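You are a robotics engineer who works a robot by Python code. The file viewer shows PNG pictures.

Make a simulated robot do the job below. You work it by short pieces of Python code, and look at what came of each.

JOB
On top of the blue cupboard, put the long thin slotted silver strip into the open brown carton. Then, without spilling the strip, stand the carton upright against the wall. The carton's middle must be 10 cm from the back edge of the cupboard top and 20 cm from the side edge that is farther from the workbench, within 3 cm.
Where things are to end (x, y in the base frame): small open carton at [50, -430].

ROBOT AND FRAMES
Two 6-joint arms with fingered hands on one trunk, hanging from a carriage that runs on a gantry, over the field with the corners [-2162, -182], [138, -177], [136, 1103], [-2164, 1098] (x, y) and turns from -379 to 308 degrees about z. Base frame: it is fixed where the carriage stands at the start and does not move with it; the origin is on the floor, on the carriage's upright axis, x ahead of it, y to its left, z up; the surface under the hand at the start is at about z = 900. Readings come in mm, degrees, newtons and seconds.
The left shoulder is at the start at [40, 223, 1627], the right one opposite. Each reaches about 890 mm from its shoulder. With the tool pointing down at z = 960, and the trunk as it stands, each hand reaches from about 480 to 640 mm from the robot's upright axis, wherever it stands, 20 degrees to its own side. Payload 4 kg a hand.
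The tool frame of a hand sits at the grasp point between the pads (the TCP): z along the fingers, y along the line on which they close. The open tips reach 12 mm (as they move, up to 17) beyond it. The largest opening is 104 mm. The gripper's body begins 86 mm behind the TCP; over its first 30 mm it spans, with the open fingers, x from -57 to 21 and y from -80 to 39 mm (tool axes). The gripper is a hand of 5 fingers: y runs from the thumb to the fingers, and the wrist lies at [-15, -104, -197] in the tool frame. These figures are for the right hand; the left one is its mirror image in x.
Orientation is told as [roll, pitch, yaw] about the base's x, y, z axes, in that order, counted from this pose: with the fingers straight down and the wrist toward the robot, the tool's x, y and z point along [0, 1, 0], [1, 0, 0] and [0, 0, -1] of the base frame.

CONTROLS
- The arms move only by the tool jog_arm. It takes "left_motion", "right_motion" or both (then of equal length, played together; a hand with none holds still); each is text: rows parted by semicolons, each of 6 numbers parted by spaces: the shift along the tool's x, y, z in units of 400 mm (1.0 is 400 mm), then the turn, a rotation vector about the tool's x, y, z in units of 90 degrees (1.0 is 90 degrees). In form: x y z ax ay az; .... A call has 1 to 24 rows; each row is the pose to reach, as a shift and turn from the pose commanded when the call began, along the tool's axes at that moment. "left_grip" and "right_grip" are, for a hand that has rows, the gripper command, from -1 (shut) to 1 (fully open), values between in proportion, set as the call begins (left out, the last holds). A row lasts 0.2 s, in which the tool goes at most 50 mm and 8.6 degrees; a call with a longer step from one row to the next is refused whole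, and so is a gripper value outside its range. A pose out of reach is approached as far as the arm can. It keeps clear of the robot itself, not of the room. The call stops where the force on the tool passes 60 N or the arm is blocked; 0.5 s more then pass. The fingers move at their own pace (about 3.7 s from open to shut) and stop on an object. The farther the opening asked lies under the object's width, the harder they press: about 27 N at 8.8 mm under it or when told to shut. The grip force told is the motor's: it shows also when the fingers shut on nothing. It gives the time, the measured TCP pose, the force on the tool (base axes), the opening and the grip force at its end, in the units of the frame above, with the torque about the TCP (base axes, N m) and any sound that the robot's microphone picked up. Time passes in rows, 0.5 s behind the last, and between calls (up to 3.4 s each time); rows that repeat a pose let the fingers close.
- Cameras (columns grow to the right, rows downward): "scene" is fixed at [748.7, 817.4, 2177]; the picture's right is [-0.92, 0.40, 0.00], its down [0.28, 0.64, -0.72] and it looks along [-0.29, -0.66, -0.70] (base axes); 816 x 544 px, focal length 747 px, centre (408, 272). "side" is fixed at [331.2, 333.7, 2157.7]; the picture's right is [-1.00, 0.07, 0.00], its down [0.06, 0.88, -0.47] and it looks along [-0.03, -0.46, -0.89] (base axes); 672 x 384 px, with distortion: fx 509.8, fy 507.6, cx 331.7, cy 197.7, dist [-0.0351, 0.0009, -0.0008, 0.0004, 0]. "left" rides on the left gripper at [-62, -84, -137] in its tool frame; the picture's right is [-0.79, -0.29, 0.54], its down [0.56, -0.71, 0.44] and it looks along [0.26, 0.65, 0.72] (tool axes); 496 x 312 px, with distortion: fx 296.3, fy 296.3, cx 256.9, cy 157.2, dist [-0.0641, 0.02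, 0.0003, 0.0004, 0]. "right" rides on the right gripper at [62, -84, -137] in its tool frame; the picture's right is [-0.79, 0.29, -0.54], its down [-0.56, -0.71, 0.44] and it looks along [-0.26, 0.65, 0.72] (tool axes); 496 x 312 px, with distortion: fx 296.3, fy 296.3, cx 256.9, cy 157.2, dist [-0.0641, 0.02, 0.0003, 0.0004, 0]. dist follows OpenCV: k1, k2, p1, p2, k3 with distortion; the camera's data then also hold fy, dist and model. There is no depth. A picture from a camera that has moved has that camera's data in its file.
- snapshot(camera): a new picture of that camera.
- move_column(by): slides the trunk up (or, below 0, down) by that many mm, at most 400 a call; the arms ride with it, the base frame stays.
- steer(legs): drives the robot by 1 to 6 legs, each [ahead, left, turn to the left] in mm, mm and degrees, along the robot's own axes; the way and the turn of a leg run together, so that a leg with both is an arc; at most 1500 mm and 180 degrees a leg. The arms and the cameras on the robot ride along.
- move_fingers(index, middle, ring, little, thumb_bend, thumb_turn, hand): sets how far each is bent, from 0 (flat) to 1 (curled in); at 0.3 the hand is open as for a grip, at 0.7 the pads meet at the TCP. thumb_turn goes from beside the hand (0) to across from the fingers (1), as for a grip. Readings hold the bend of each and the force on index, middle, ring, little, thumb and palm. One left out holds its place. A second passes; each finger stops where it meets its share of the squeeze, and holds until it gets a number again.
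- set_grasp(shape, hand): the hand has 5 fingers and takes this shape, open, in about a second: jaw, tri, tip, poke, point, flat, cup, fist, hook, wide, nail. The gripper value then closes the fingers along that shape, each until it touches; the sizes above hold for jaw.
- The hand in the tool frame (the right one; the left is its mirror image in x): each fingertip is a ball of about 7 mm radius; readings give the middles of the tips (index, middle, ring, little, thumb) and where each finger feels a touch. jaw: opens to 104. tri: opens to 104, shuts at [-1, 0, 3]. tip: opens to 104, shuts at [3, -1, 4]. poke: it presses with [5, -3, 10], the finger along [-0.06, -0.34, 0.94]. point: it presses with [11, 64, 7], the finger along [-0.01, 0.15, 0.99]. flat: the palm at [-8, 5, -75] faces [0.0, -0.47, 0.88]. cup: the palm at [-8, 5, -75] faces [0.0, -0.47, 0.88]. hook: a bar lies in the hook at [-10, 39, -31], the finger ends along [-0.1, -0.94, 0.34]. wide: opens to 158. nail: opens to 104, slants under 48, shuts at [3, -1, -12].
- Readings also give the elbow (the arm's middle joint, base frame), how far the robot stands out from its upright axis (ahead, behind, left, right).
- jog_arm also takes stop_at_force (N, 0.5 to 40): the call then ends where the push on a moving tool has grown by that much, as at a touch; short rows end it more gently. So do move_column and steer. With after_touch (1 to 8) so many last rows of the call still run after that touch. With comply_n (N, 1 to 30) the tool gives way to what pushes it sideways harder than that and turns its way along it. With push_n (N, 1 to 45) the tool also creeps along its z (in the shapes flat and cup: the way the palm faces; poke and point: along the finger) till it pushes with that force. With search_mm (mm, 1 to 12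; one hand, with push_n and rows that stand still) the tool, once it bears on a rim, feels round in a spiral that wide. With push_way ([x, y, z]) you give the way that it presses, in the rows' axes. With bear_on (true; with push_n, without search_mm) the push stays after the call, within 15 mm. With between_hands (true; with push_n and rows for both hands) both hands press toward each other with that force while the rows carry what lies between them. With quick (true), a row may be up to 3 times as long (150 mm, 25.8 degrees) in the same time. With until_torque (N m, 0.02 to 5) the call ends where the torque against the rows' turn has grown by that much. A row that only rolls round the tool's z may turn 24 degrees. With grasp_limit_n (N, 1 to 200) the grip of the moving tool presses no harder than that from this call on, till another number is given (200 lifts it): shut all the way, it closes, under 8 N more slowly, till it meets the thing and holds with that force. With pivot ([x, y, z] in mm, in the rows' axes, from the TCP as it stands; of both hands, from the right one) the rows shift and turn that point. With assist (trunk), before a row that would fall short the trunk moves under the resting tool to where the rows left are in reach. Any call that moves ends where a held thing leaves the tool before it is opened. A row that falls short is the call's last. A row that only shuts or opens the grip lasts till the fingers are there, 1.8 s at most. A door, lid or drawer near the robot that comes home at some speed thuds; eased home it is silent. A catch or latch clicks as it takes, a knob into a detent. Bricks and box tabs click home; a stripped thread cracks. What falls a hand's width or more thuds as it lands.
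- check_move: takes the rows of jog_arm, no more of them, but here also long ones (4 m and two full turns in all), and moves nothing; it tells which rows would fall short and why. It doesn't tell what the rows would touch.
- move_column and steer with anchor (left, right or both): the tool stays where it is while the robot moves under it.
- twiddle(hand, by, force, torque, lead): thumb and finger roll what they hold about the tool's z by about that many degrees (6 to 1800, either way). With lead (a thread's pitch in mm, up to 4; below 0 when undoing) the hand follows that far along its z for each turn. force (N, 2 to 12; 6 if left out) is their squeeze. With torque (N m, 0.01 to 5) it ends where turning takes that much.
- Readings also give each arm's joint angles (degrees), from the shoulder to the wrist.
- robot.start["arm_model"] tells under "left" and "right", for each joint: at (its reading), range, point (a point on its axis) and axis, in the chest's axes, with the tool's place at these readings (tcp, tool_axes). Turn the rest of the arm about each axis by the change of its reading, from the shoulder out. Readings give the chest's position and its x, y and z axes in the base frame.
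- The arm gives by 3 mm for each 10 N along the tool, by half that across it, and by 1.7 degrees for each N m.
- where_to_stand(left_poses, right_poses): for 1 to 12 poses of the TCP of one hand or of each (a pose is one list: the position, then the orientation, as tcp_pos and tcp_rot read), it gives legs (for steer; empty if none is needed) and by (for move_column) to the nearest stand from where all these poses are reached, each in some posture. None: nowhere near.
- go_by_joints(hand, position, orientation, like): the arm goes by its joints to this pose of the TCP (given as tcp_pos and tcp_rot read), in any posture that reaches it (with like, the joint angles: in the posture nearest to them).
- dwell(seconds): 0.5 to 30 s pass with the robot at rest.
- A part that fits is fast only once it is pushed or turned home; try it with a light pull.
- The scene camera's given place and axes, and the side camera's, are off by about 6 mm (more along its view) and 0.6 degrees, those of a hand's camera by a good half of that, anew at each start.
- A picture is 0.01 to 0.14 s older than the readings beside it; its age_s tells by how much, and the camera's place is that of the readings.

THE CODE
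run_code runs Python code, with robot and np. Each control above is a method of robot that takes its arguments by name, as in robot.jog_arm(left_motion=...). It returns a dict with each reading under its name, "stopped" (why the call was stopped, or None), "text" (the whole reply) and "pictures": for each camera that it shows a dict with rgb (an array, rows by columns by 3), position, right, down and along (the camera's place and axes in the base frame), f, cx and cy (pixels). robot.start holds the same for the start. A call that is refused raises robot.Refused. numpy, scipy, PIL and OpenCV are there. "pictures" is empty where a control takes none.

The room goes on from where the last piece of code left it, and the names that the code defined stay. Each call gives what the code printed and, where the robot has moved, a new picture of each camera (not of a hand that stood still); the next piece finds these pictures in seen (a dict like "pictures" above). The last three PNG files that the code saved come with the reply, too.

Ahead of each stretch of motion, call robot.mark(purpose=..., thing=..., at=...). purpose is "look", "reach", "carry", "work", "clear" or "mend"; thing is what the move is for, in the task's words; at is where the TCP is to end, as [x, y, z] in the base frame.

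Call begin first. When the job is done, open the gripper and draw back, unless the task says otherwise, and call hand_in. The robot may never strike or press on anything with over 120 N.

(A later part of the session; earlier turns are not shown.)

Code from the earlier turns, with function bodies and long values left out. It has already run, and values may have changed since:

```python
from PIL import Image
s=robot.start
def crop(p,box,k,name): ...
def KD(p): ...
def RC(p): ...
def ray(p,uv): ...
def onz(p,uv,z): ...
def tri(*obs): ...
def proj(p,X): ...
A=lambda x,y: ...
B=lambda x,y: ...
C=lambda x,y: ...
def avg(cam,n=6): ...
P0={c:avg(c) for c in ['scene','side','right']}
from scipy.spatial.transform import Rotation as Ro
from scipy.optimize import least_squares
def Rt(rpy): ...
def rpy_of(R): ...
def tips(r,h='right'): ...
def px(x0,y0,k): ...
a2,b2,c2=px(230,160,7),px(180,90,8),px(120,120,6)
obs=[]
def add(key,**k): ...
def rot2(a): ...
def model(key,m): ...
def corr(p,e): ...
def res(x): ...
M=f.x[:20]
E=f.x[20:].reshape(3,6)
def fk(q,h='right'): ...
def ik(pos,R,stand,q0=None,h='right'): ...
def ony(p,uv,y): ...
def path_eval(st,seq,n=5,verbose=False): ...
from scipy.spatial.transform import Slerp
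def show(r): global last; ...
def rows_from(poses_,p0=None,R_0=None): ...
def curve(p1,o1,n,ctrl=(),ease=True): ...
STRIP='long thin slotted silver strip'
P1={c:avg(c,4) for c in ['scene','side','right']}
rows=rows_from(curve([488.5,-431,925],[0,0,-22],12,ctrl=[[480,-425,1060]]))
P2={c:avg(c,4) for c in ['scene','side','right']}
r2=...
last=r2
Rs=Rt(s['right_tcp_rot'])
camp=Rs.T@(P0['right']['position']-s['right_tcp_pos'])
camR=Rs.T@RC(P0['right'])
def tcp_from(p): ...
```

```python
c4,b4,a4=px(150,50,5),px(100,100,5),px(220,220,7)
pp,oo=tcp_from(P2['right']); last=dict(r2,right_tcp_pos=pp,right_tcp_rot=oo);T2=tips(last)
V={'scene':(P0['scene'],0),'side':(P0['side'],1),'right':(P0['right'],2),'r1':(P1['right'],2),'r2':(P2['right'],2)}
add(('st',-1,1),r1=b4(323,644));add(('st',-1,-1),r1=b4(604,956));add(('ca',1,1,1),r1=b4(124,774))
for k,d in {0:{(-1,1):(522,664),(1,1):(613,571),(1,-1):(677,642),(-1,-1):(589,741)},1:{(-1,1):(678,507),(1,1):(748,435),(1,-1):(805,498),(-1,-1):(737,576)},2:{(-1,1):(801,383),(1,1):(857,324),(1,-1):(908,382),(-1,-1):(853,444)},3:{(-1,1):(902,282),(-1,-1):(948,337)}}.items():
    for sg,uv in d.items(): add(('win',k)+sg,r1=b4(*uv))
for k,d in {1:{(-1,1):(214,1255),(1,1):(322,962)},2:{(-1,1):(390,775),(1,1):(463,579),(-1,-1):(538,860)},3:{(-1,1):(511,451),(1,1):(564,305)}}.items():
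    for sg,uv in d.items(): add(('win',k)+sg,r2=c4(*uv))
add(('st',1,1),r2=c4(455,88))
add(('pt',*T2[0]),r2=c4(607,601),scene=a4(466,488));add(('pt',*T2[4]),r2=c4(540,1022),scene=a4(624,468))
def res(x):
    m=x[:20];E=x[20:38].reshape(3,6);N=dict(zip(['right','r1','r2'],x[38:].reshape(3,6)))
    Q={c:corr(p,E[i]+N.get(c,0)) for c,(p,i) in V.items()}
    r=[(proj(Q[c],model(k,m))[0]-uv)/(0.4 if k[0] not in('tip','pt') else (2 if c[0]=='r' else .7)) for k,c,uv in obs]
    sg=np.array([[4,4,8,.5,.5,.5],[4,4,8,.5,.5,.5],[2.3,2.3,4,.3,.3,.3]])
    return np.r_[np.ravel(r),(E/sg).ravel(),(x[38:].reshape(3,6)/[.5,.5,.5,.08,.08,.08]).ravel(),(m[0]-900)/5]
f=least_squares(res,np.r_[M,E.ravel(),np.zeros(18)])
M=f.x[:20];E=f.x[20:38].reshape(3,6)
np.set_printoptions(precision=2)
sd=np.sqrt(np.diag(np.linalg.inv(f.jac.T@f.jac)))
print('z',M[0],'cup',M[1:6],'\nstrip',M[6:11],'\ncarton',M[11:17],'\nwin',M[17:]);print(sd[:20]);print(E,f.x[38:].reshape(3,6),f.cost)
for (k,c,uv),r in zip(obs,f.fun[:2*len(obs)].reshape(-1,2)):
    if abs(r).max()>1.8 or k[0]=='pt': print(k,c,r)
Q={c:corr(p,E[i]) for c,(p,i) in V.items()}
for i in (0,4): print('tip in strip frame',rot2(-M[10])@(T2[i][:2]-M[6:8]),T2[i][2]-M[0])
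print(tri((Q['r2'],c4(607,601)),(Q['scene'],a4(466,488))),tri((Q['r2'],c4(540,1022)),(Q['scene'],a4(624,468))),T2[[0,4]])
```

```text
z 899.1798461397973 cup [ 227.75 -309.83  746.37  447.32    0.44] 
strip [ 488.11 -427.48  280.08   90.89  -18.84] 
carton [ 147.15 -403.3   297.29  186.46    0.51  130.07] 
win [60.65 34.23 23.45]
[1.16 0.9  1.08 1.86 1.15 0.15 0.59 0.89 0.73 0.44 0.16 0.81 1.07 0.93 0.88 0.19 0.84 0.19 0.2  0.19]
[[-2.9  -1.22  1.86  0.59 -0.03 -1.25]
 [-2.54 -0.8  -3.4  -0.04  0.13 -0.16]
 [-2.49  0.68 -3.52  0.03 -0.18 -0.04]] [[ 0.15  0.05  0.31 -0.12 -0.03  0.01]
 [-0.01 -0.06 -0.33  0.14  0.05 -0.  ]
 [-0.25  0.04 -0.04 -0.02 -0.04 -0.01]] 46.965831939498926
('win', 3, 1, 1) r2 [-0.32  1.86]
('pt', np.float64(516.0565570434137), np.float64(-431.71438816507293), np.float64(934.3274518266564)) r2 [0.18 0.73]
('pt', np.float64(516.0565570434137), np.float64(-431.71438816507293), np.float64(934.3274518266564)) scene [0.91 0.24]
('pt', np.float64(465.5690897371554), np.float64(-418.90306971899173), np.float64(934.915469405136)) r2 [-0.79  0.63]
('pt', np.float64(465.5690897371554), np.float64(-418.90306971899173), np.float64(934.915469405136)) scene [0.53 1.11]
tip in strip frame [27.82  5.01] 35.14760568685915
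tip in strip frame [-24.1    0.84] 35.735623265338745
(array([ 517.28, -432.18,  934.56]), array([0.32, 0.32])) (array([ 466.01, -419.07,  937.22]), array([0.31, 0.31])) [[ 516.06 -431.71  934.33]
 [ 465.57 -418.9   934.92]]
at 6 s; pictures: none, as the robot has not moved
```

```python
np.set_printoptions(precision=1)
og=[0,0,-25]
g=np.r_[487.5,-427.3,902]-Rt(og)@[4.15,-1.3,0];print(g)
robot.mark(purpose='reach',thing=STRIP,at=[float(g[0]),float(g[1]),896])
show(robot.jog_arm(right_motion=rows_from(curve(g,og,3)),stop_at_force=4))
STILL=lambda n:'; '.join(['0 0 0 0 0 0']*n)
r=show(robot.jog_arm(right_motion=STILL(5),push_n=3))
print(r['text'][-600:])
P3={c:avg(c,3) for c in ['scene','right']}
print(tcp_from(P3['right']))
crop(P3['right'],(150,50,380,312),5,'c.png')
crop(P3['scene'],(220,220,400,340),7,'a.png')
```

```text
[ 486.9 -431.6  902. ]
stopped: None
  time 7.0
  right_tcp_pos [486.4, -430.2, 904.6]
  right_tcp_rot [0.3, 0.1, -24.9]
  right_force [0.1, -0.2, -0.2]
  right_moment [0.01, -0.01, 0.03]
  right_opening 37.5
  right_finger_force 0.1
  right_finger forces [0.0, 0.0, 0.0, 0.0, 0.0, 0.1]
  right_fingertips [[7.7, 24.5, -11.9], [-9.8, -4.1, -46.5], [-26.2, -6.9, -55.3], [-42.5, -10.5, -62.3], [0.6, -27.1, -12.6]]
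  right_joint angles [3.5, 15.1, 0.0, 74.6, -2.0, -44.9, 29.5]
  right_elbow [93.1, -313.3, 1172.3]
  chest position [-0.5, 0.2, 1502.1]
  robot x, y, heading [1.6, 0.4, 0.3]
  * right joints allow a turn about the tool's z of [100.0, -90.0]
stopped: None
  time 8.3
  right_tcp_pos [486.8, -432.1, 898.5]
  right_tcp_rot [0.3, 0.1, -24.8]
  right_force [0.3, 1.1, 0.2]
  right_moment [0.01, 0.0, -0.01]
  right_opening 37.5
  right_finger_force 0.1
  right_finger forces [0.0, 0.1, 0.1, 0.0, 0.0, 0.0]
  right_fingertips [[7.7, 24.5, -11.9], [-9.8, -4.1, -46.5], [-26.2, -6.9, -55.3], [-42.5, -10.5, -62.3], [0.6, -27.1, -12.6]]
  right_joint angles [3.8, 15.0, 0.0, 73.1, -2.1, -43.7, 29.5]
  right_elbow [91.9, -313.4, 1172.0]
  chest position [-0.5, 0.1, 1502.1]
  robot x, y, heading [1.6, 0.4, 0.3]
  * left_mean force [-0.27, -0.21, 0.03]
  * right_mean force [-0.05, 0.0, 0.11]
  * right joints allow a turn about the tool's z of [100.0, -90.0]
: [0.66, 0.93, 0.95, 0.96, 0.45, 1.0]
right_finger forces: [0.0, 0.1, 0.1, 0.0, 0.0, 0.0]
right_fingertips: [[7.7, 24.5, -11.9], [-9.8, -4.1, -46.5], [-26.2, -6.9, -55.3], [-42.5, -10.5, -62.3], [0.6, -27.1, -12.6]]
right_joint angles: [3.8, 15.0, 0.0, 73.1, -2.1, -43.7, 29.5]
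right_elbow: [91.9, -313.4, 1172.0]
right joints allow a turn about the tool's z of: [100.0, -90.0]
trunk travel left (down, up): [-675.0, 125.0]
robot x, y, heading: [1.6, 0.4, 0.3]
stands out: [669.0, 94.0, 487.0, 499.0]
chest position: [-0.5, 0.1, 1502.1]
chest axes: [[1.0, 0.0, 0.0], [0.0, 1.0, 0.0], [0.0, 0.0, 1.0]]
(array([ 484.9, -431.9,  896.7]), array([  0. ,   0.3, -24.9]))
at 8 s; pictures: scene, right, side, c.png, a.png
```

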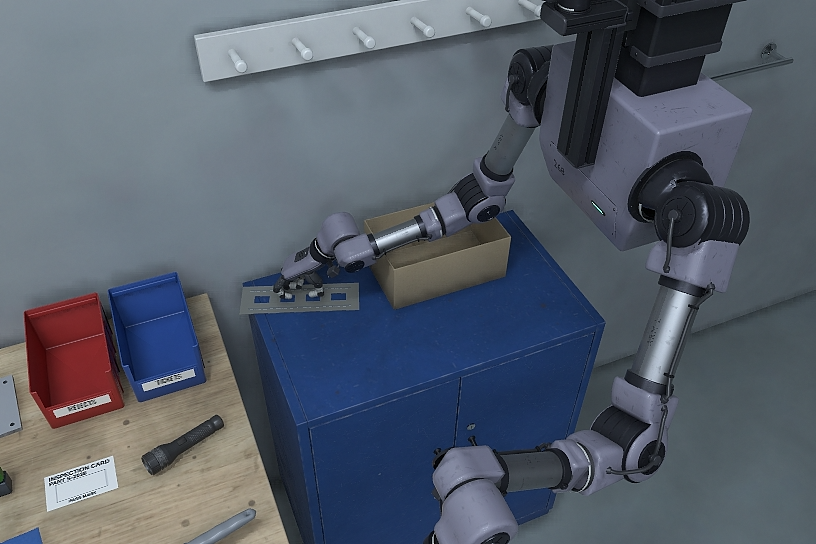

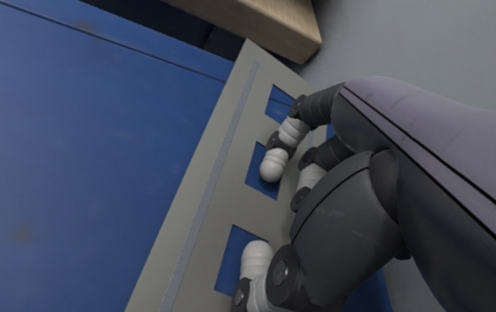

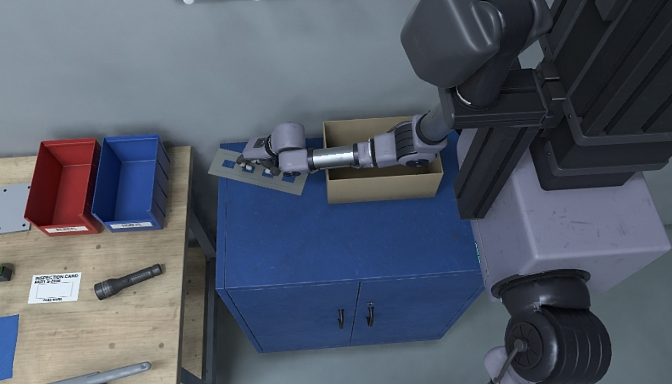

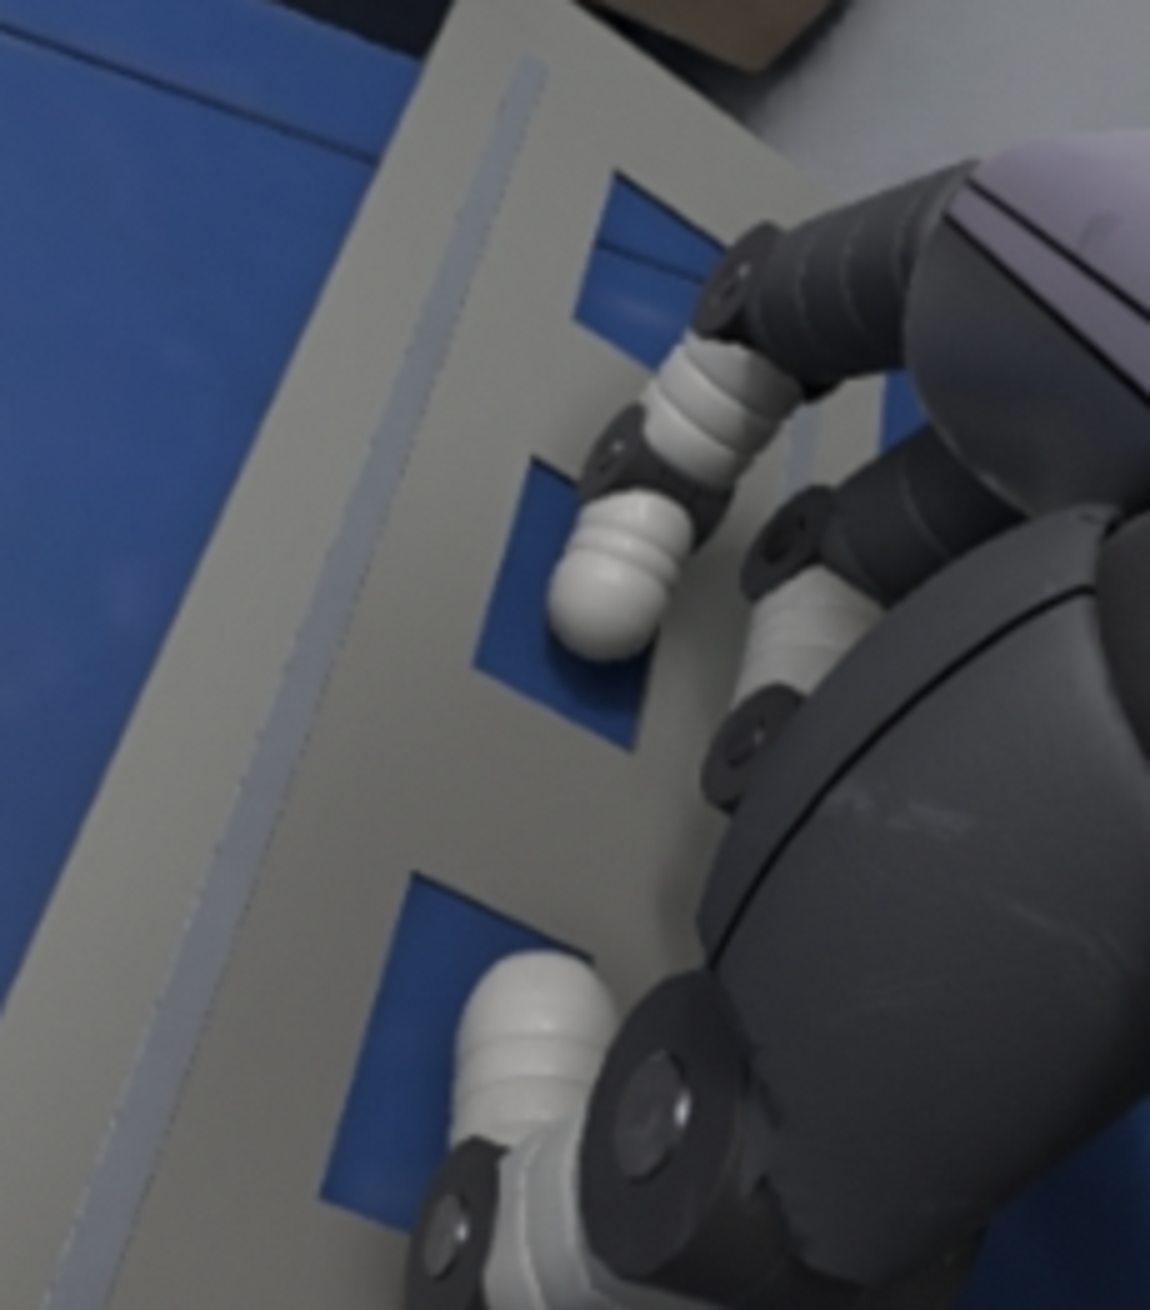

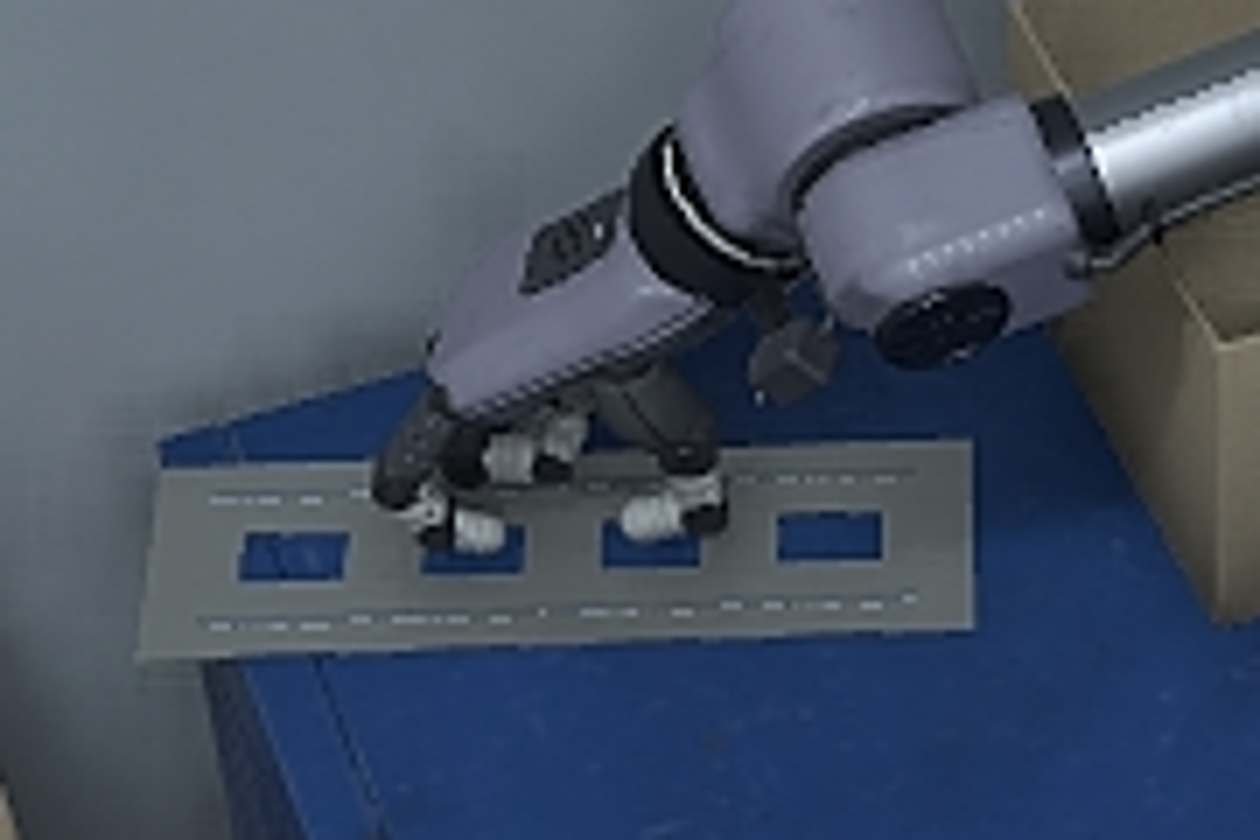

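```python
def slocal(key):
    if key[0]=='win': return np.r_[np.array([(key[1]-1.5)*M[17],0])+M[18:20]*key[2:4]/2,0]
    return np.r_[M[8:10]*key[1:3]/2,0]
def strip_pose(ob,x0=None):
    x0=np.r_[M[6:8],M[0]+1,0,0,M[10]] if x0 is None else x0
    def r(x):
        R=Ro.from_euler('xyz',x[3:],degrees=True).as_matrix()
        return np.ravel([proj(p,x[:3]+R@slocal(k))[0]-uv for p,k,uv in ob])
    f=least_squares(r,x0);return f.x,abs(f.fun).max()
q3=corr(P3['right'],E[2])
ob=[(q3,k,c4(*uv)) for k,uv in {('win',1,-1,1):(319,1198),('win',1,1,1):(413,869),('win',2,-1,1):(472,666),('win',2,1,1):(532,454),('win',2,-1,-1):(634,755),('win',3,-1,1):(573,320),('win',3,1,1):(615,167)}.items()]
x,e=strip_pose(ob);print(x,e)
pp,oo=tcp_from(P3['right']);T3=tips(dict(last,right_tcp_pos=pp,right_tcp_rot=oo))
print((T3[[0,4]]-x[:3])@Ro.from_euler('xyz',x[3:],degrees=True).as_matrix())
```

```text
[ 487.5 -428.2  899.9   -0.8   -0.5  -18.5] 0.5677268102546833
[[ 24.1   0.5   8.3]
 [-28.   -0.8   9.7]]
at 8 s; pictures: none, as the robot has not moved
```

```python
r=show(robot.jog_arm(right_motion=STILL(7),push_n=3))
if r['right_mean force'][2]>0.5 or r['right_force'][2]>1.5:
    r=show(robot.jog_arm(right_motion=STILL(8),right_grip=-1,grasp_limit_n=5,push_n=3))
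P4={c:avg(c,3) for c in ['scene','right']}
print(tcp_from(P4['right']))
crop(P4['right'],(150,50,380,312),5,'c.png')
crop(P4['scene'],(220,220,400,340),7,'a.png')
```

```text
stopped: None
  time 9.8
  right_tcp_pos [486.8, -433.5, 896.5]
  right_tcp_rot [0.2, -0.1, -24.8]
  right_force [0.8, -2.0, 2.7]
  right_moment [-0.01, -0.07, 0.01]
  right_opening 37.8
  right_finger_force 0.1
  right_finger forces [3.0, 0.0, 0.0, 0.0, 0.0, 0.0]
  right_fingertips [[7.7, 24.5, -11.9], [-9.8, -4.1, -46.5], [-26.2, -6.9, -55.3], [-42.5, -10.5, -62.3], [0.6, -27.1, -12.6]]
  right_joint angles [3.8, 14.9, 0.0, 72.7, -2.3, -43.1, 29.6]
  right_elbow [91.9, -313.4, 1172.0]
  chest position [-0.3, -0.1, 1502.1]
  robot x, y, heading [1.6, 0.4, 0.3]
  * left_mean force [0.11, 0.15, 0.11]
  * right_mean force [0.54, -0.3, 2.36]
  * right_touch [[12.3, 20.8, -5.0], None, None, None, None]
  * right joints allow a turn about the tool's z of [100.0, -90.0]
stopped: None
  time 13.8
  right_tcp_pos [486.5, -433.3, 896.0]
  right_tcp_rot [0.3, 0.1, -24.7]
  right_force [-0.5, -0.4, 2.5]
  right_moment [0.02, -0.02, -0.03]
  right_opening 0.0
  right_finger_force 4.6
  right_finger forces [0.1, 0.0, 0.0, 0.1, 0.1, 0.1]
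  right_fingertips [[5.8, 2.2, -12.9], [-9.6, -3.1, -57.1], [-26.9, -4.6, -64.8], [-44.1, -7.9, -69.2], [0.4, -7.6, -14.4]]
  right_joint angles [3.9, 14.9, 0.0, 72.6, -2.2, -43.3, 29.5]
  right_elbow [91.7, -311.8, 1175.3]
  chest position [-0.4, -0.0, 1502.1]
  robot x, y, heading [1.6, 0.4, 0.3]
  * left_mean force [-0.13, -0.1, -0.09]
  * right_mean force [-0.37, -0.02, 2.37]
  * right joints allow a turn about the tool's z of [100.0, -90.0]
(array([ 486.9, -431.7,  894.1]), array([  0.2,   0.3, -24.9]))
at 14 s; pictures: scene, right, side, c.png, a.png
```

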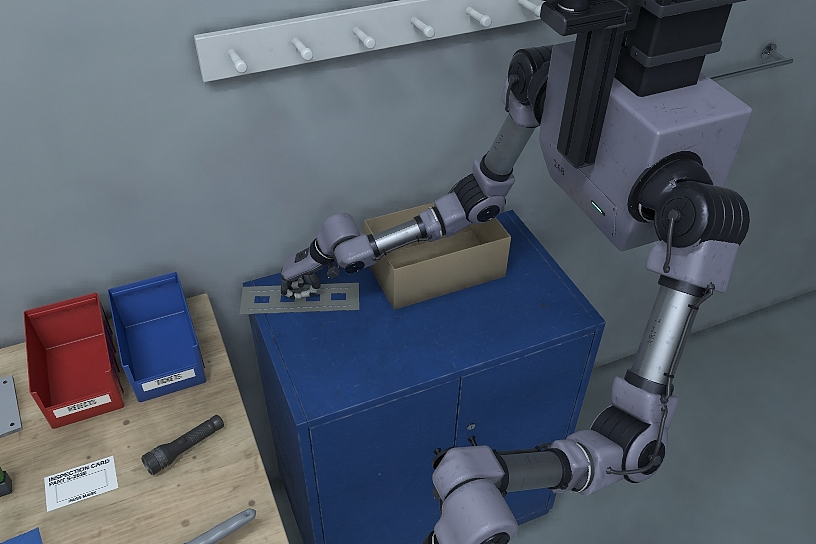

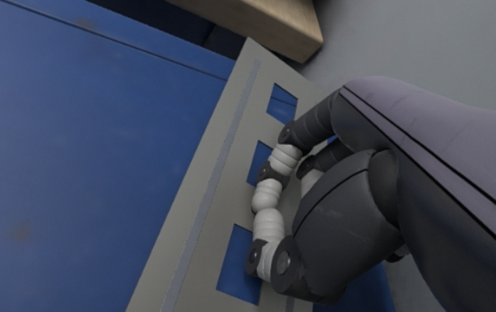

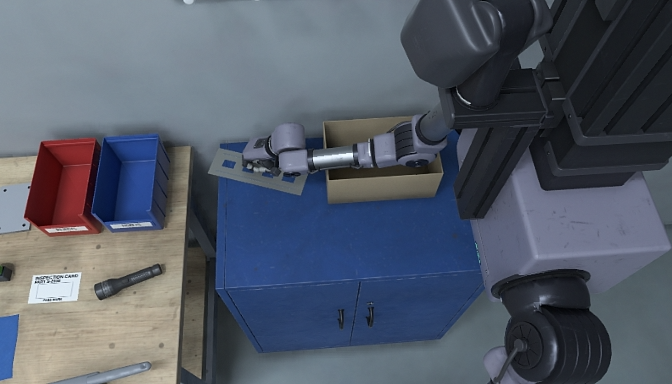

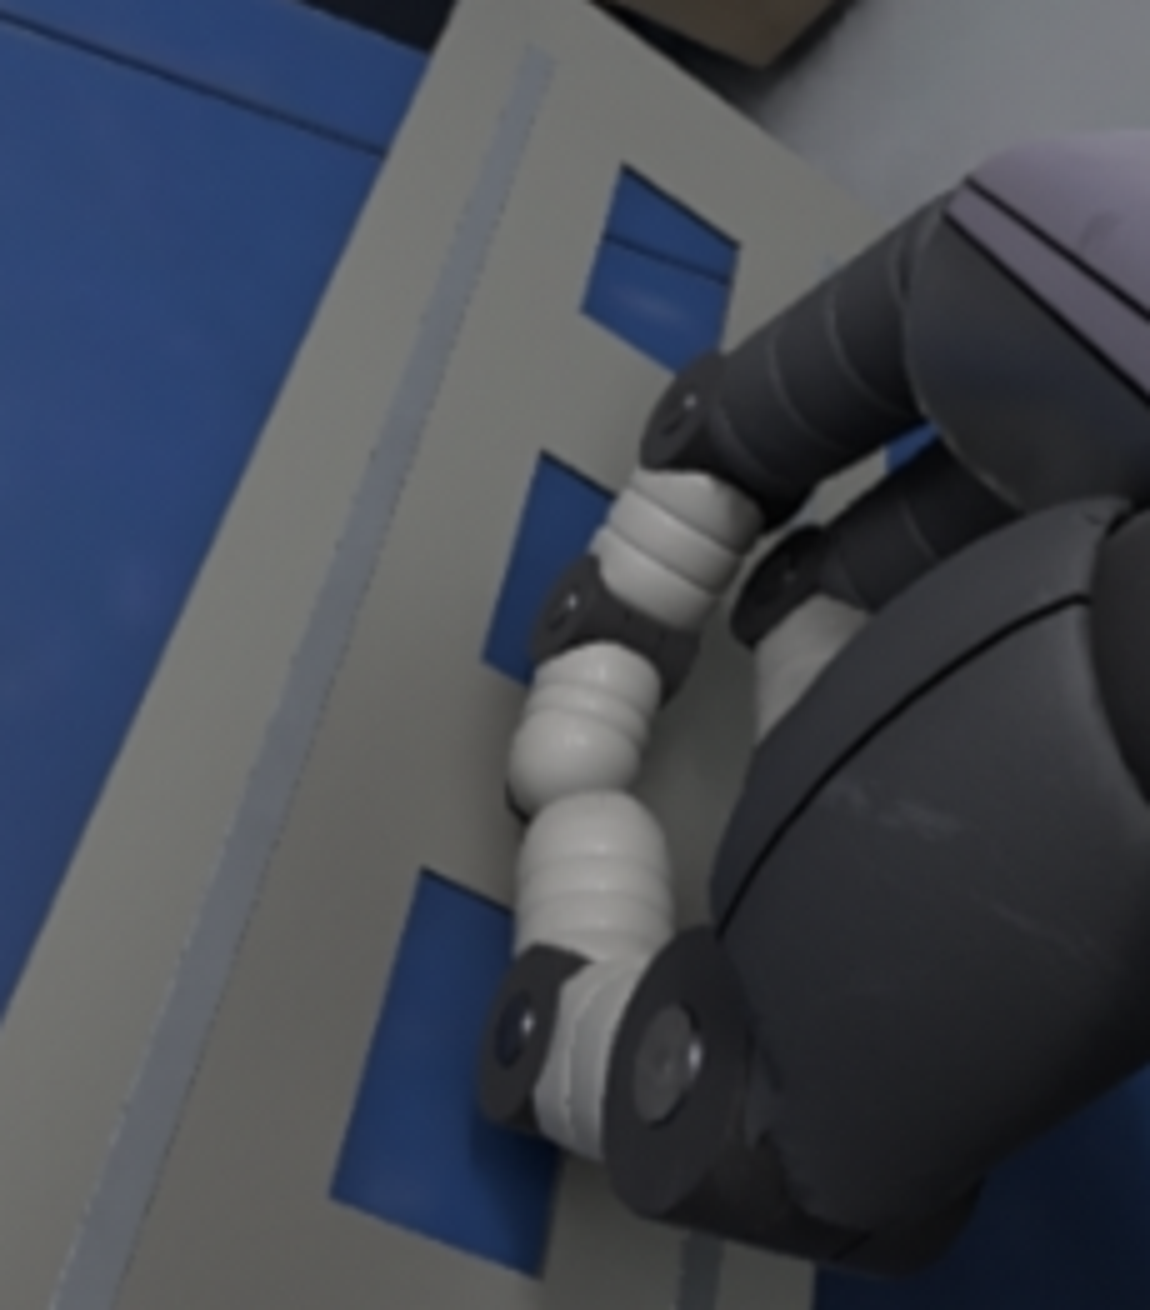

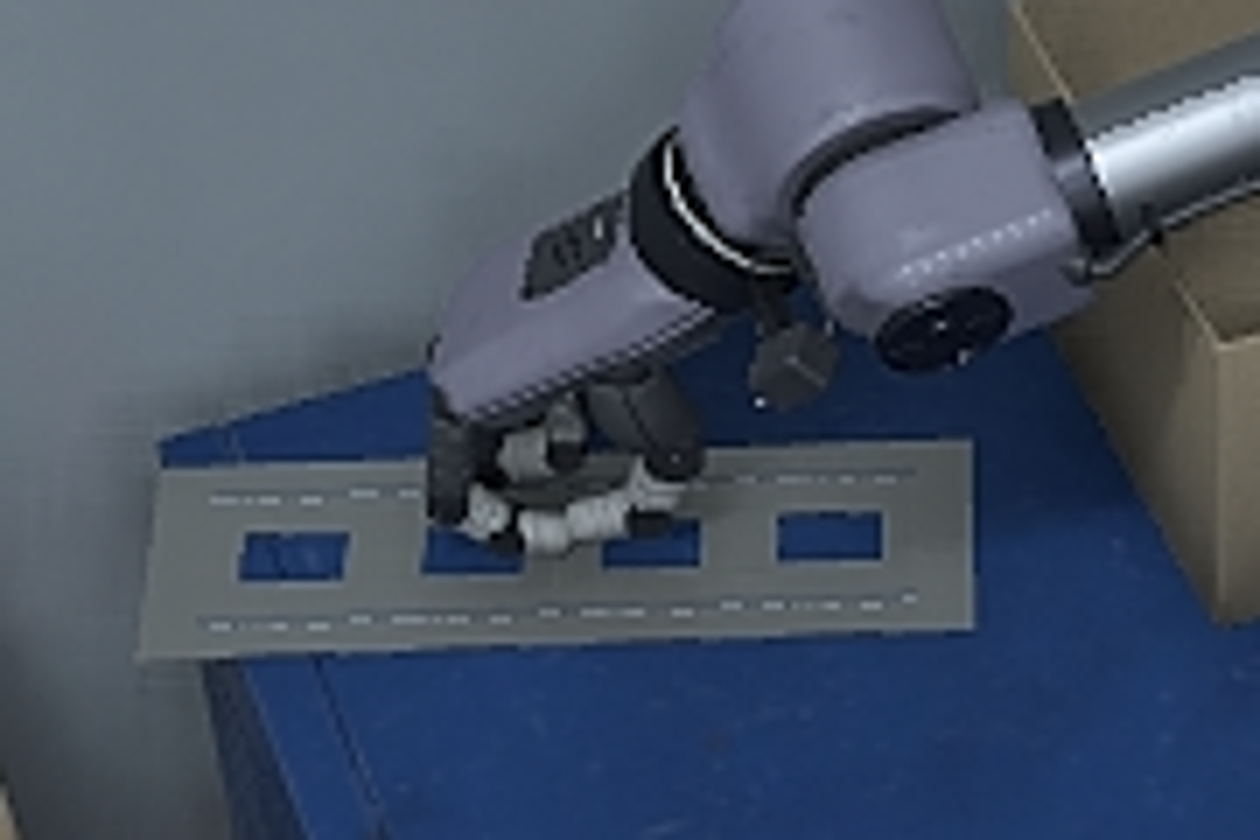

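```python
crop(P2['right'],(130,0,350,130),6,'a.png')
crop(P1['right'],(170,0,390,130),6,'b.png')
crop(P0['right'],(170,30,390,190),6,'c.png')
for st in [(0,0,1502,0),(100,0,1502,0),(0,0,1380,0),(100,0,1450,0),(100,50,1420,0)]:
    print(st,path_eval(st,[([487,-432,920],[0,0,-25]),([520,-440,910],[0,0,-109]),([580,-428,910],[0,0,-90]),([622,-428,900],[0,0,-90]),([560,-410,1080],[0,0,-90])],5,True))
```

```text
[520, -440, 910] [0, 0, -109] [ 37.3   5.6   0.   24.  -32.3 -74.9 117.6] elbow [ 271.5 -256.4 1247.8]
   [580, -428, 910] [0, 0, -90] [ 47.7   4.8   0.    3.  -42.1 -55.2 112.4] elbow [ 314.  -251.7 1293.6]
   [622, -428, 900] [0, 0, -90] [ 48.1   4.9   0.    2.8 -43.2 -50.2 113.6] elbow [ 315.4 -252.7 1295.6]
   [560, -410, 1080] [0, 0, -90] [ 63.5   3.2   0.    2.  -36.8 -82.6 100.1] elbow [ 360.9 -242.2 1375.7]
(0, 0, 1502, 0) (np.float64(67.34298690078727), np.float64(4.440892098500626e-15), np.float64(-316.6379099768325), np.float64(1171.061687543047), np.float64(47.93888880097518))
   [520, -440, 910] [0, 0, -109] [ 12.2   7.    0.   63.8 -28.3 -88.3 110.8] elbow [ 241.9 -265.  1174.6]
   [580, -428, 910] [0, 0, -90] [ 16.9   5.4   0.   57.1 -32.9 -75.6  97.3] elbow [ 268.8 -255.6 1183.1]
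   [622, -428, 900] [0, 0, -90] [ 27.3   4.9   0.   39.  -35.3 -69.  101.6] elbow [ 324.3 -252.4 1211.3]
   [560, -410, 1080] [0, 0, -90] [  14.     5.4    0.    93.3  -32.9 -104.    79.6] elbow [ 252.5 -255.2 1177. ]
(100, 0, 1502, 0) (np.float64(8.717371604686797e-12), np.float64(11.047155542072147), np.float64(-341.60524879208714), np.float64(1162.017907952447), np.float64(46.88985455500328))
   [520, -440, 910] [0, 0, -109] [ 29.6   6.9   0.   60.8 -30.  -99.7 102.3] elbow [ 234.8 -264.5 1097.8]
   [580, -428, 910] [0, 0, -90] [ 34.6   5.2   0.   52.4 -32.8 -85.8  89.2] elbow [ 259.6 -254.2 1115.2]
   [622, -428, 900] [0, 0, -90] [ 46.8   4.6   0.   28.4 -35.  -75.8  95.7] elbow [ 310.6 -250.7 1167.2]
   [560, -410, 1080] [0, 0, -90] [  38.     4.6    0.    78.9  -35.9 -110.6   72.3] elbow [ 275.1 -250.7 1128.5]
(0, 0, 1380, 0) (np.float64(1.599563207772109e-11), np.float64(4.371826250354829), np.float64(-353.6336683690615), np.float64(1053.4569957605547), np.float64(69.4543476967332))
   [520, -440, 910] [0, 0, -109] [ 10.8   7.9   0.   75.4 -27.6 -97.1 105.9] elbow [ 233.4 -270.5 1120.9]
   [580, -428, 910] [0, 0, -90] [ 15.2   6.    0.   69.5 -31.3 -84.6  91.5] elbow [ 259.  -259.2 1127.7]
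   [622, -428, 900] [0, 0, -90] [ 23.7   5.3   0.   55.  -32.7 -79.3  94.3] elbow [ 305.7 -254.9 1148.6]
   [560, -410, 1080] [0, 0, -90] [  17.4    6.     0.    98.7  -33.8 -111.1   74.4] elbow [ 271.1 -259.1 1132.5]
(100, 0, 1450, 0) (np.float64(8.043469622974628e-11), np.float64(3.896898094641216), np.float64(-365.5871878937123), np.float64(1111.6267996315926), np.float64(55.35029042283795))
   [520, -440, 910] [0, 0, -109] [ 11.2  15.    0.   78.4 -21.2 -99.5 102.9] elbow [ 234.5 -261.9 1099.9]
   [580, -428, 910] [0, 0, -90] [ 15.8  12.5   0.   72.8 -24.9 -86.9  87.7] elbow [ 260.3 -247.5 1104.9]
   [622, -428, 900] [0, 0, -90] [ 24.2  10.9   0.   58.7 -27.3 -81.4  89.4] elbow [ 306.2 -238.2 1124.3]
   [560, -410, 1080] [0, 0, -90] [  19.3   15.3    0.   100.1  -24.8 -114.5   73.7] elbow [ 278.3 -263.9 1116.8]
(100, 50, 1420, 0) (np.float64(1.101495487730095e-12), np.float64(0.4851896566997169), np.float64(-383.1126818723329), np.float64(1092.638621778207), np.float64(53.871694963100126))
at 14 s; pictures: a.png, b.png, c.png
```

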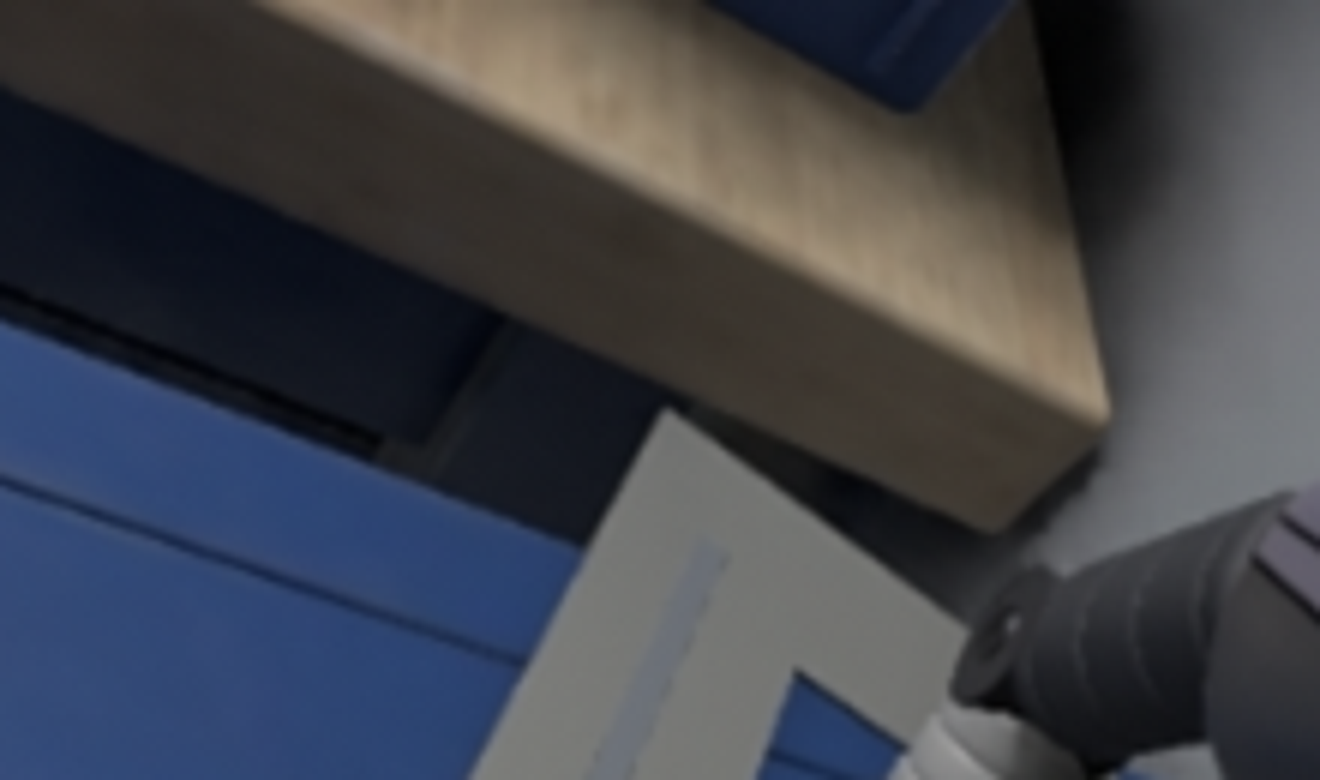

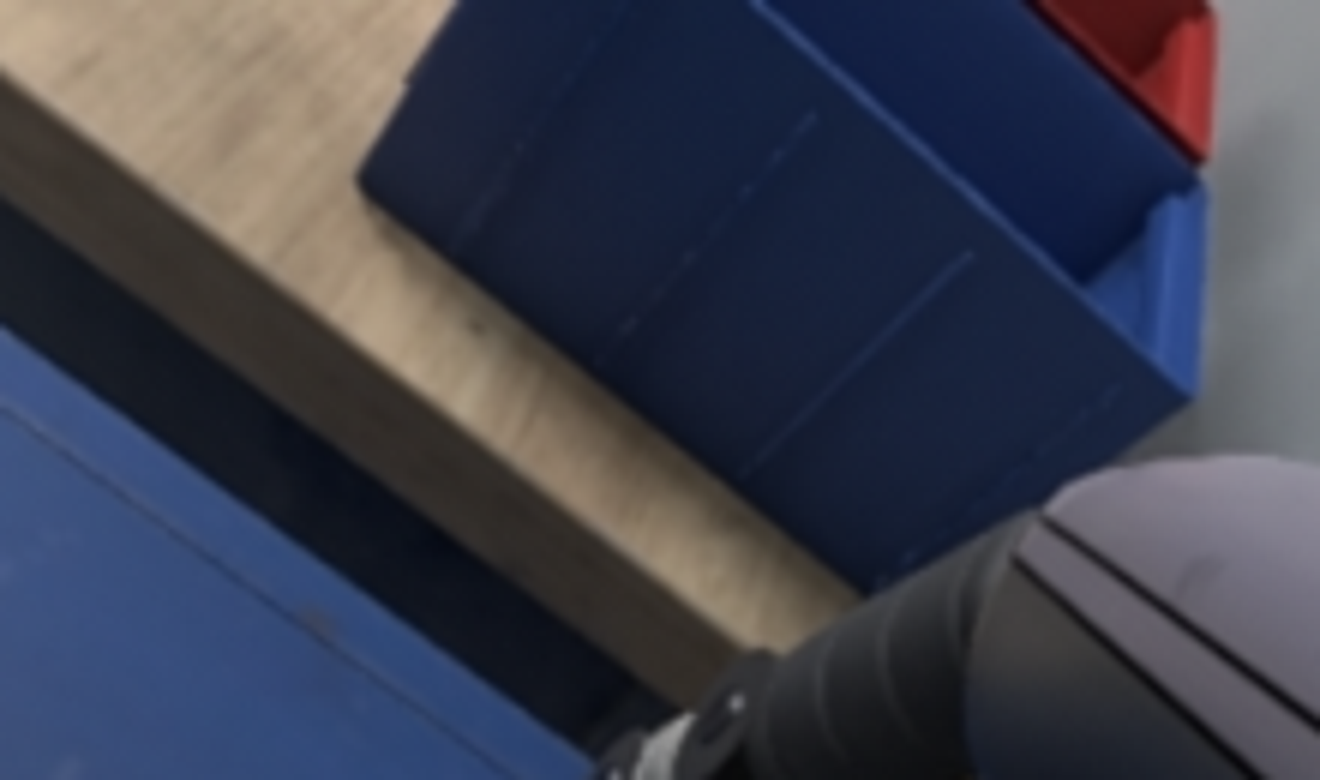

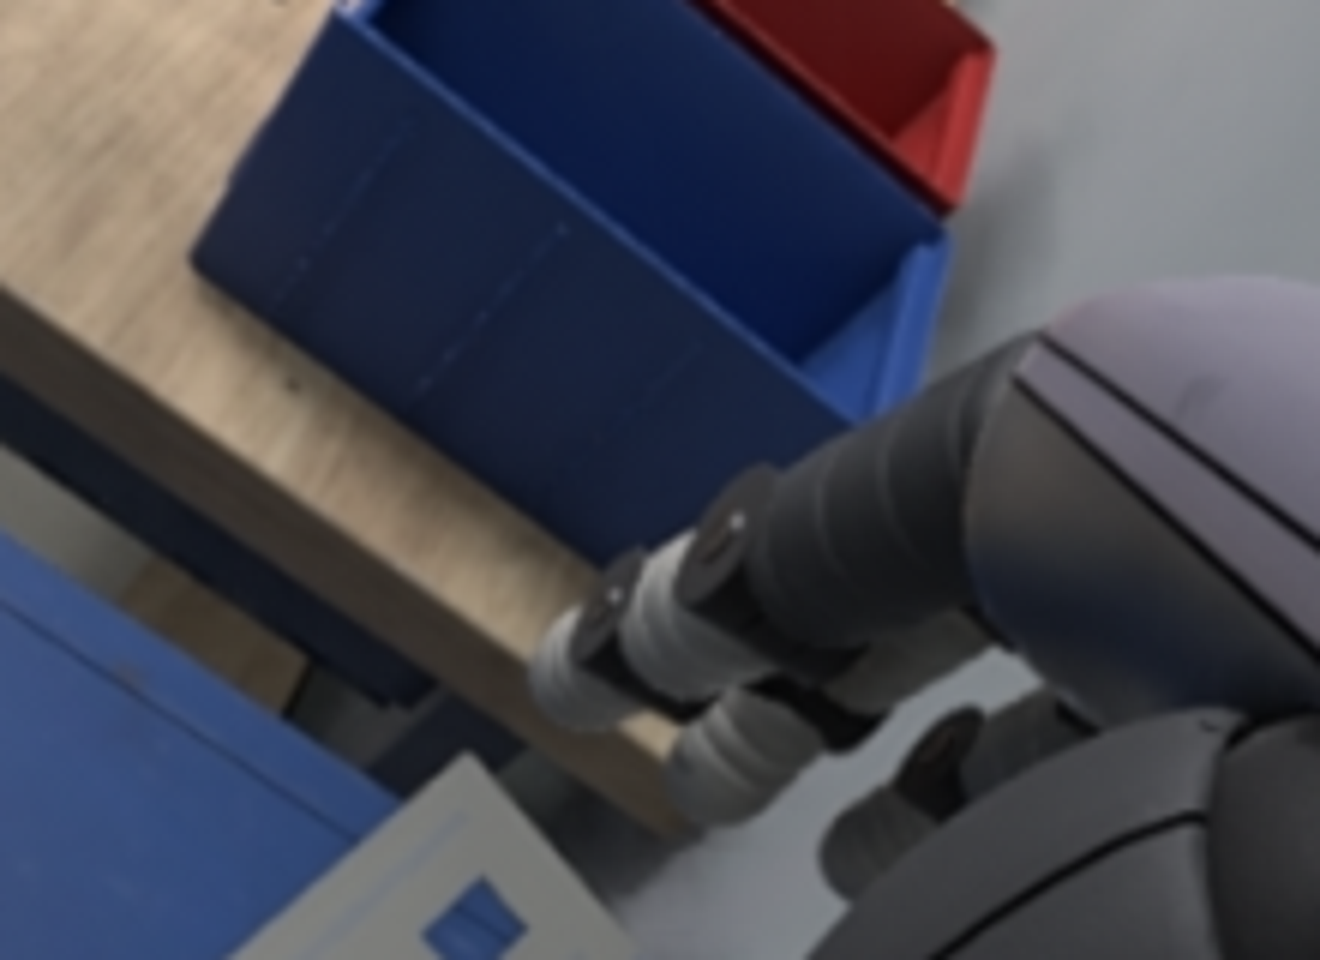

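```python
a5,b5,c5=px(130,0,6),px(170,0,6),px(170,30,6)
print('bench corner',tri((Q['r2'],a5(1110,425)),(Q['side'],b2(86,447)),(Q['scene'],(206.5,292.5))))
print('bin front foot',tri((Q['r1'],b5(354,185)),(Q['right'],c5(188,262))),onz(Q['r1'],b5(354,185),899))
print('knot',tri((Q['r1'],b5(478,326)),(Q['right'],c5(293,384))))
print('bin back foot',onz(Q['r2'],a5(910,117),899))
print('bin top back',tri((Q['r1'],b5(1195,400)),(Q['scene'],(177,272)),(Q['side'],(159,135))))
print('bench edge',[onz(Q['r2'],a5(*u),899) for u in [(255,0),(700,222),(1110,425)]],[onz(Q['r1'],b5(*u),899) for u in [(0,68),(745,650)]],[onz(Q['right'],c5(*u),899) for u in [(0,282),(525,660)]],[onz(Q['side'],b2(*u),899) for u in [(85,450),(57,955)]])
print('cup edge',[onz(Q['r2'],a5(*u),899.2) for u in [(0,322),(582,548)]],model(('cup',1,-1),M),model(('cup',1,1),M))
print('bench front',onz(Q['side'],(176,383),899),onz(Q['scene'],(283,543),899))
d=np.abs(P4['scene']['rgb'].astype(float)-P3['scene']['rgb']).mean(2)
Image.fromarray(np.clip(d*6,0,255).astype(np.uint8)).crop((220,220,400,340)).resize((900,600)).save('a.png')
```

```text
bench corner (array([ 690.2, -530.3,  897.6]), array([0. , 0.3, 0.3]))
bin front foot (array([ 765.3, -259. ,  886.9]), array([0.7, 0.7])) [ 746.2 -261.   899. ]
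knot (array([ 743.8, -315.5,  888.8]), array([1., 1.]))
bin back foot [ 751.6 -486.7  899. ]
bin top back (array([ 743.1, -487.8, 1021.5]), array([1.5, 0.2, 1.7]))
bench edge [array([ 683.7, -361.5,  899. ]), array([ 684.7, -437.5,  899. ]), array([ 687.9, -528.6,  899. ])] [array([ 682.3, -170. ,  899. ]), array([ 682.2, -436.2,  899. ])] [array([ 687.7, -216.5,  899. ]), array([ 688.9, -435.5,  899. ])] [array([ 690.4, -528.3,  899. ]), array([ 687.4, -318. ,  899. ])]
cup edge [array([ 601.3, -341.6,  899.2]), array([ 602.3, -418. ,  899.2])] [ 602.6 -530.6  899.2] [599.2 -83.3 899.2]
bench front [685.3 144.4 899. ] [694.  150.7 899. ]
at 14 s; pictures: a.png
```

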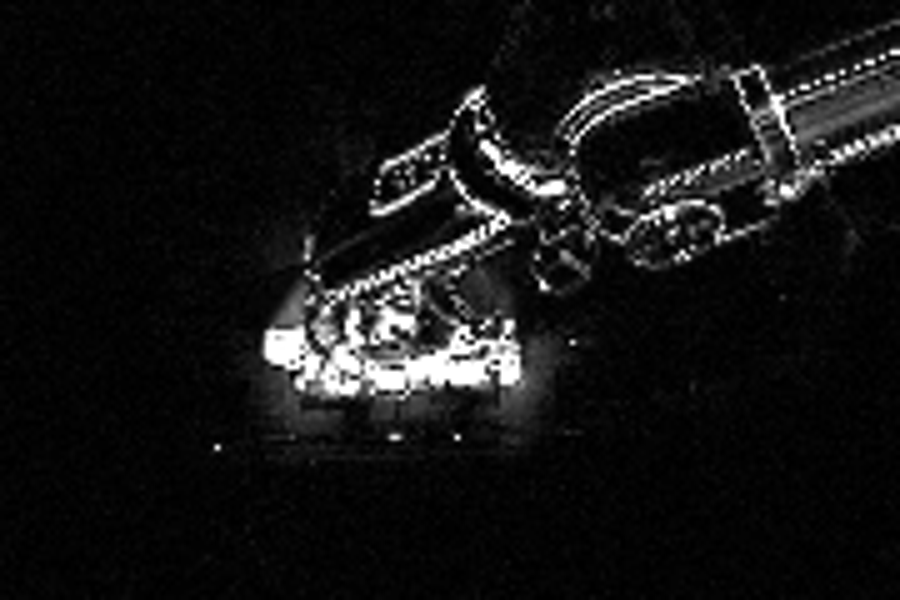

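```python
robot.mark(purpose='mend',thing=STRIP,at=[520,-438,910])
p0=np.array(last['right_tcp_pos']);ps=[]
n=13
w=np.r_[0.05,.5,np.ones(n-4),.8,.4];w=np.cumsum(w)/w.sum()
for i in range(n):
    u=min(1,(i+1)/3)
    ps.append((np.r_[p0[:2]+(np.array([495,-432])-p0[:2])*w[i],p0[2]+(928-p0[2])*u],Rt([0,0,-24.8+(-108.8+24.8)*w[i]])))
rows=rows_from(ps)
c=robot.check_move(right_motion=rows)['text'];print(c[:200])
assert c.startswith('every row')
show(robot.jog_arm(right_motion=rows,right_grip=0.05,grasp_limit_n=200))
show(robot.set_grasp(shape='tri',hand='right'))
show(robot.steer(legs=[[100,0,0]],anchor='right'))
```

```text
every row is in reach
right fingertips at the last pose, as now bent (base frame): [[500.0, -434.0, 940.0], [486.0, -424.0, 984.0], [471.0, -417.0, 991.0], [457.0, -409.0, 996.0], [498.0, -423.0, 941.
stopped: None
  time 16.9
  right_tcp_pos [494.0, -429.6, 927.3]
  right_tcp_rot [0.1, -0.4, -108.8]
  right_force [-0.3, -1.0, 0.2]
  right_moment [-0.01, -0.04, -0.01]
  right_opening 54.5
  right_finger_force 0.1
  right_finger forces [0.0, 0.0, 0.0, 0.1, 0.0, 0.0]
  right_fingertips [[9.5, 33.0, -7.0], [-9.4, -4.0, -47.1], [-25.7, -6.6, -55.7], [-41.8, -9.6, -62.1], [-0.3, -35.1, -8.9]]
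  right_joint angles [26.7, 5.0, 0.0, 45.7, -31.3, -85.0, 112.6]
  right_elbow [217.9, -251.4, 1209.4]
  chest position [-0.5, 0.1, 1502.1]
  robot x, y, heading [1.6, 0.4, 0.3]
  * right joints allow a turn about the tool's z of [30.0, -180.0]
stopped: None
  time 17.8
  right_tcp_pos [494.0, -429.8, 927.3]
  right_tcp_rot [0.0, -0.3, -108.7]
  right_force [-1.5, -0.7, 0.3]
  right_moment [-0.02, 0.0, 0.03]
  right_opening 96.0
  right_finger_force 0.1
  right_finger forces [0.1, 0.0, 0.0, 0.1, 0.0, 0.0]
  right_fingertips [[10.9, 57.7, 3.1], [-10.3, 57.3, 4.2], [-25.7, -6.6, -55.7], [-41.8, -9.6, -62.1], [-0.2, -57.9, 1.8]]
  right_joint angles [26.7, 5.1, 0.0, 45.8, -31.3, -85.0, 112.5]
  right_elbow [217.9, -251.4, 1209.4]
  chest position [-0.5, 0.1, 1502.1]
  robot x, y, heading [1.6, 0.4, 0.3]
stopped: None
  time 20.6
  right_tcp_pos [497.1, -430.9, 926.5]
  right_tcp_rot [0.0, -0.3, -108.7]
  right_force [0.4, -0.4, 0.3]
  right_moment [0.01, 0.03, 0.04]
  right_opening 96.8
  right_finger_force 0.1
  right_finger forces [0.0, 0.1, 0.0, 0.0, 0.0, 0.0]
  right_fingertips [[10.7, 58.2, 3.2], [-10.4, 59.3, 3.8], [-25.7, -6.6, -55.7], [-41.8, -9.6, -62.1], [-0.1, -58.5, 2.0]]
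  right_joint angles [6.7, 6.4, 0.0, 74.0, -29.1, -92.7, 109.2]
  right_elbow [214.0, -261.2, 1168.0]
  chest position [102.6, -0.8, 1501.7]
  robot x, y, heading [101.8, 1.1, 0.1]
at 21 s; pictures: scene, right, left, side
```

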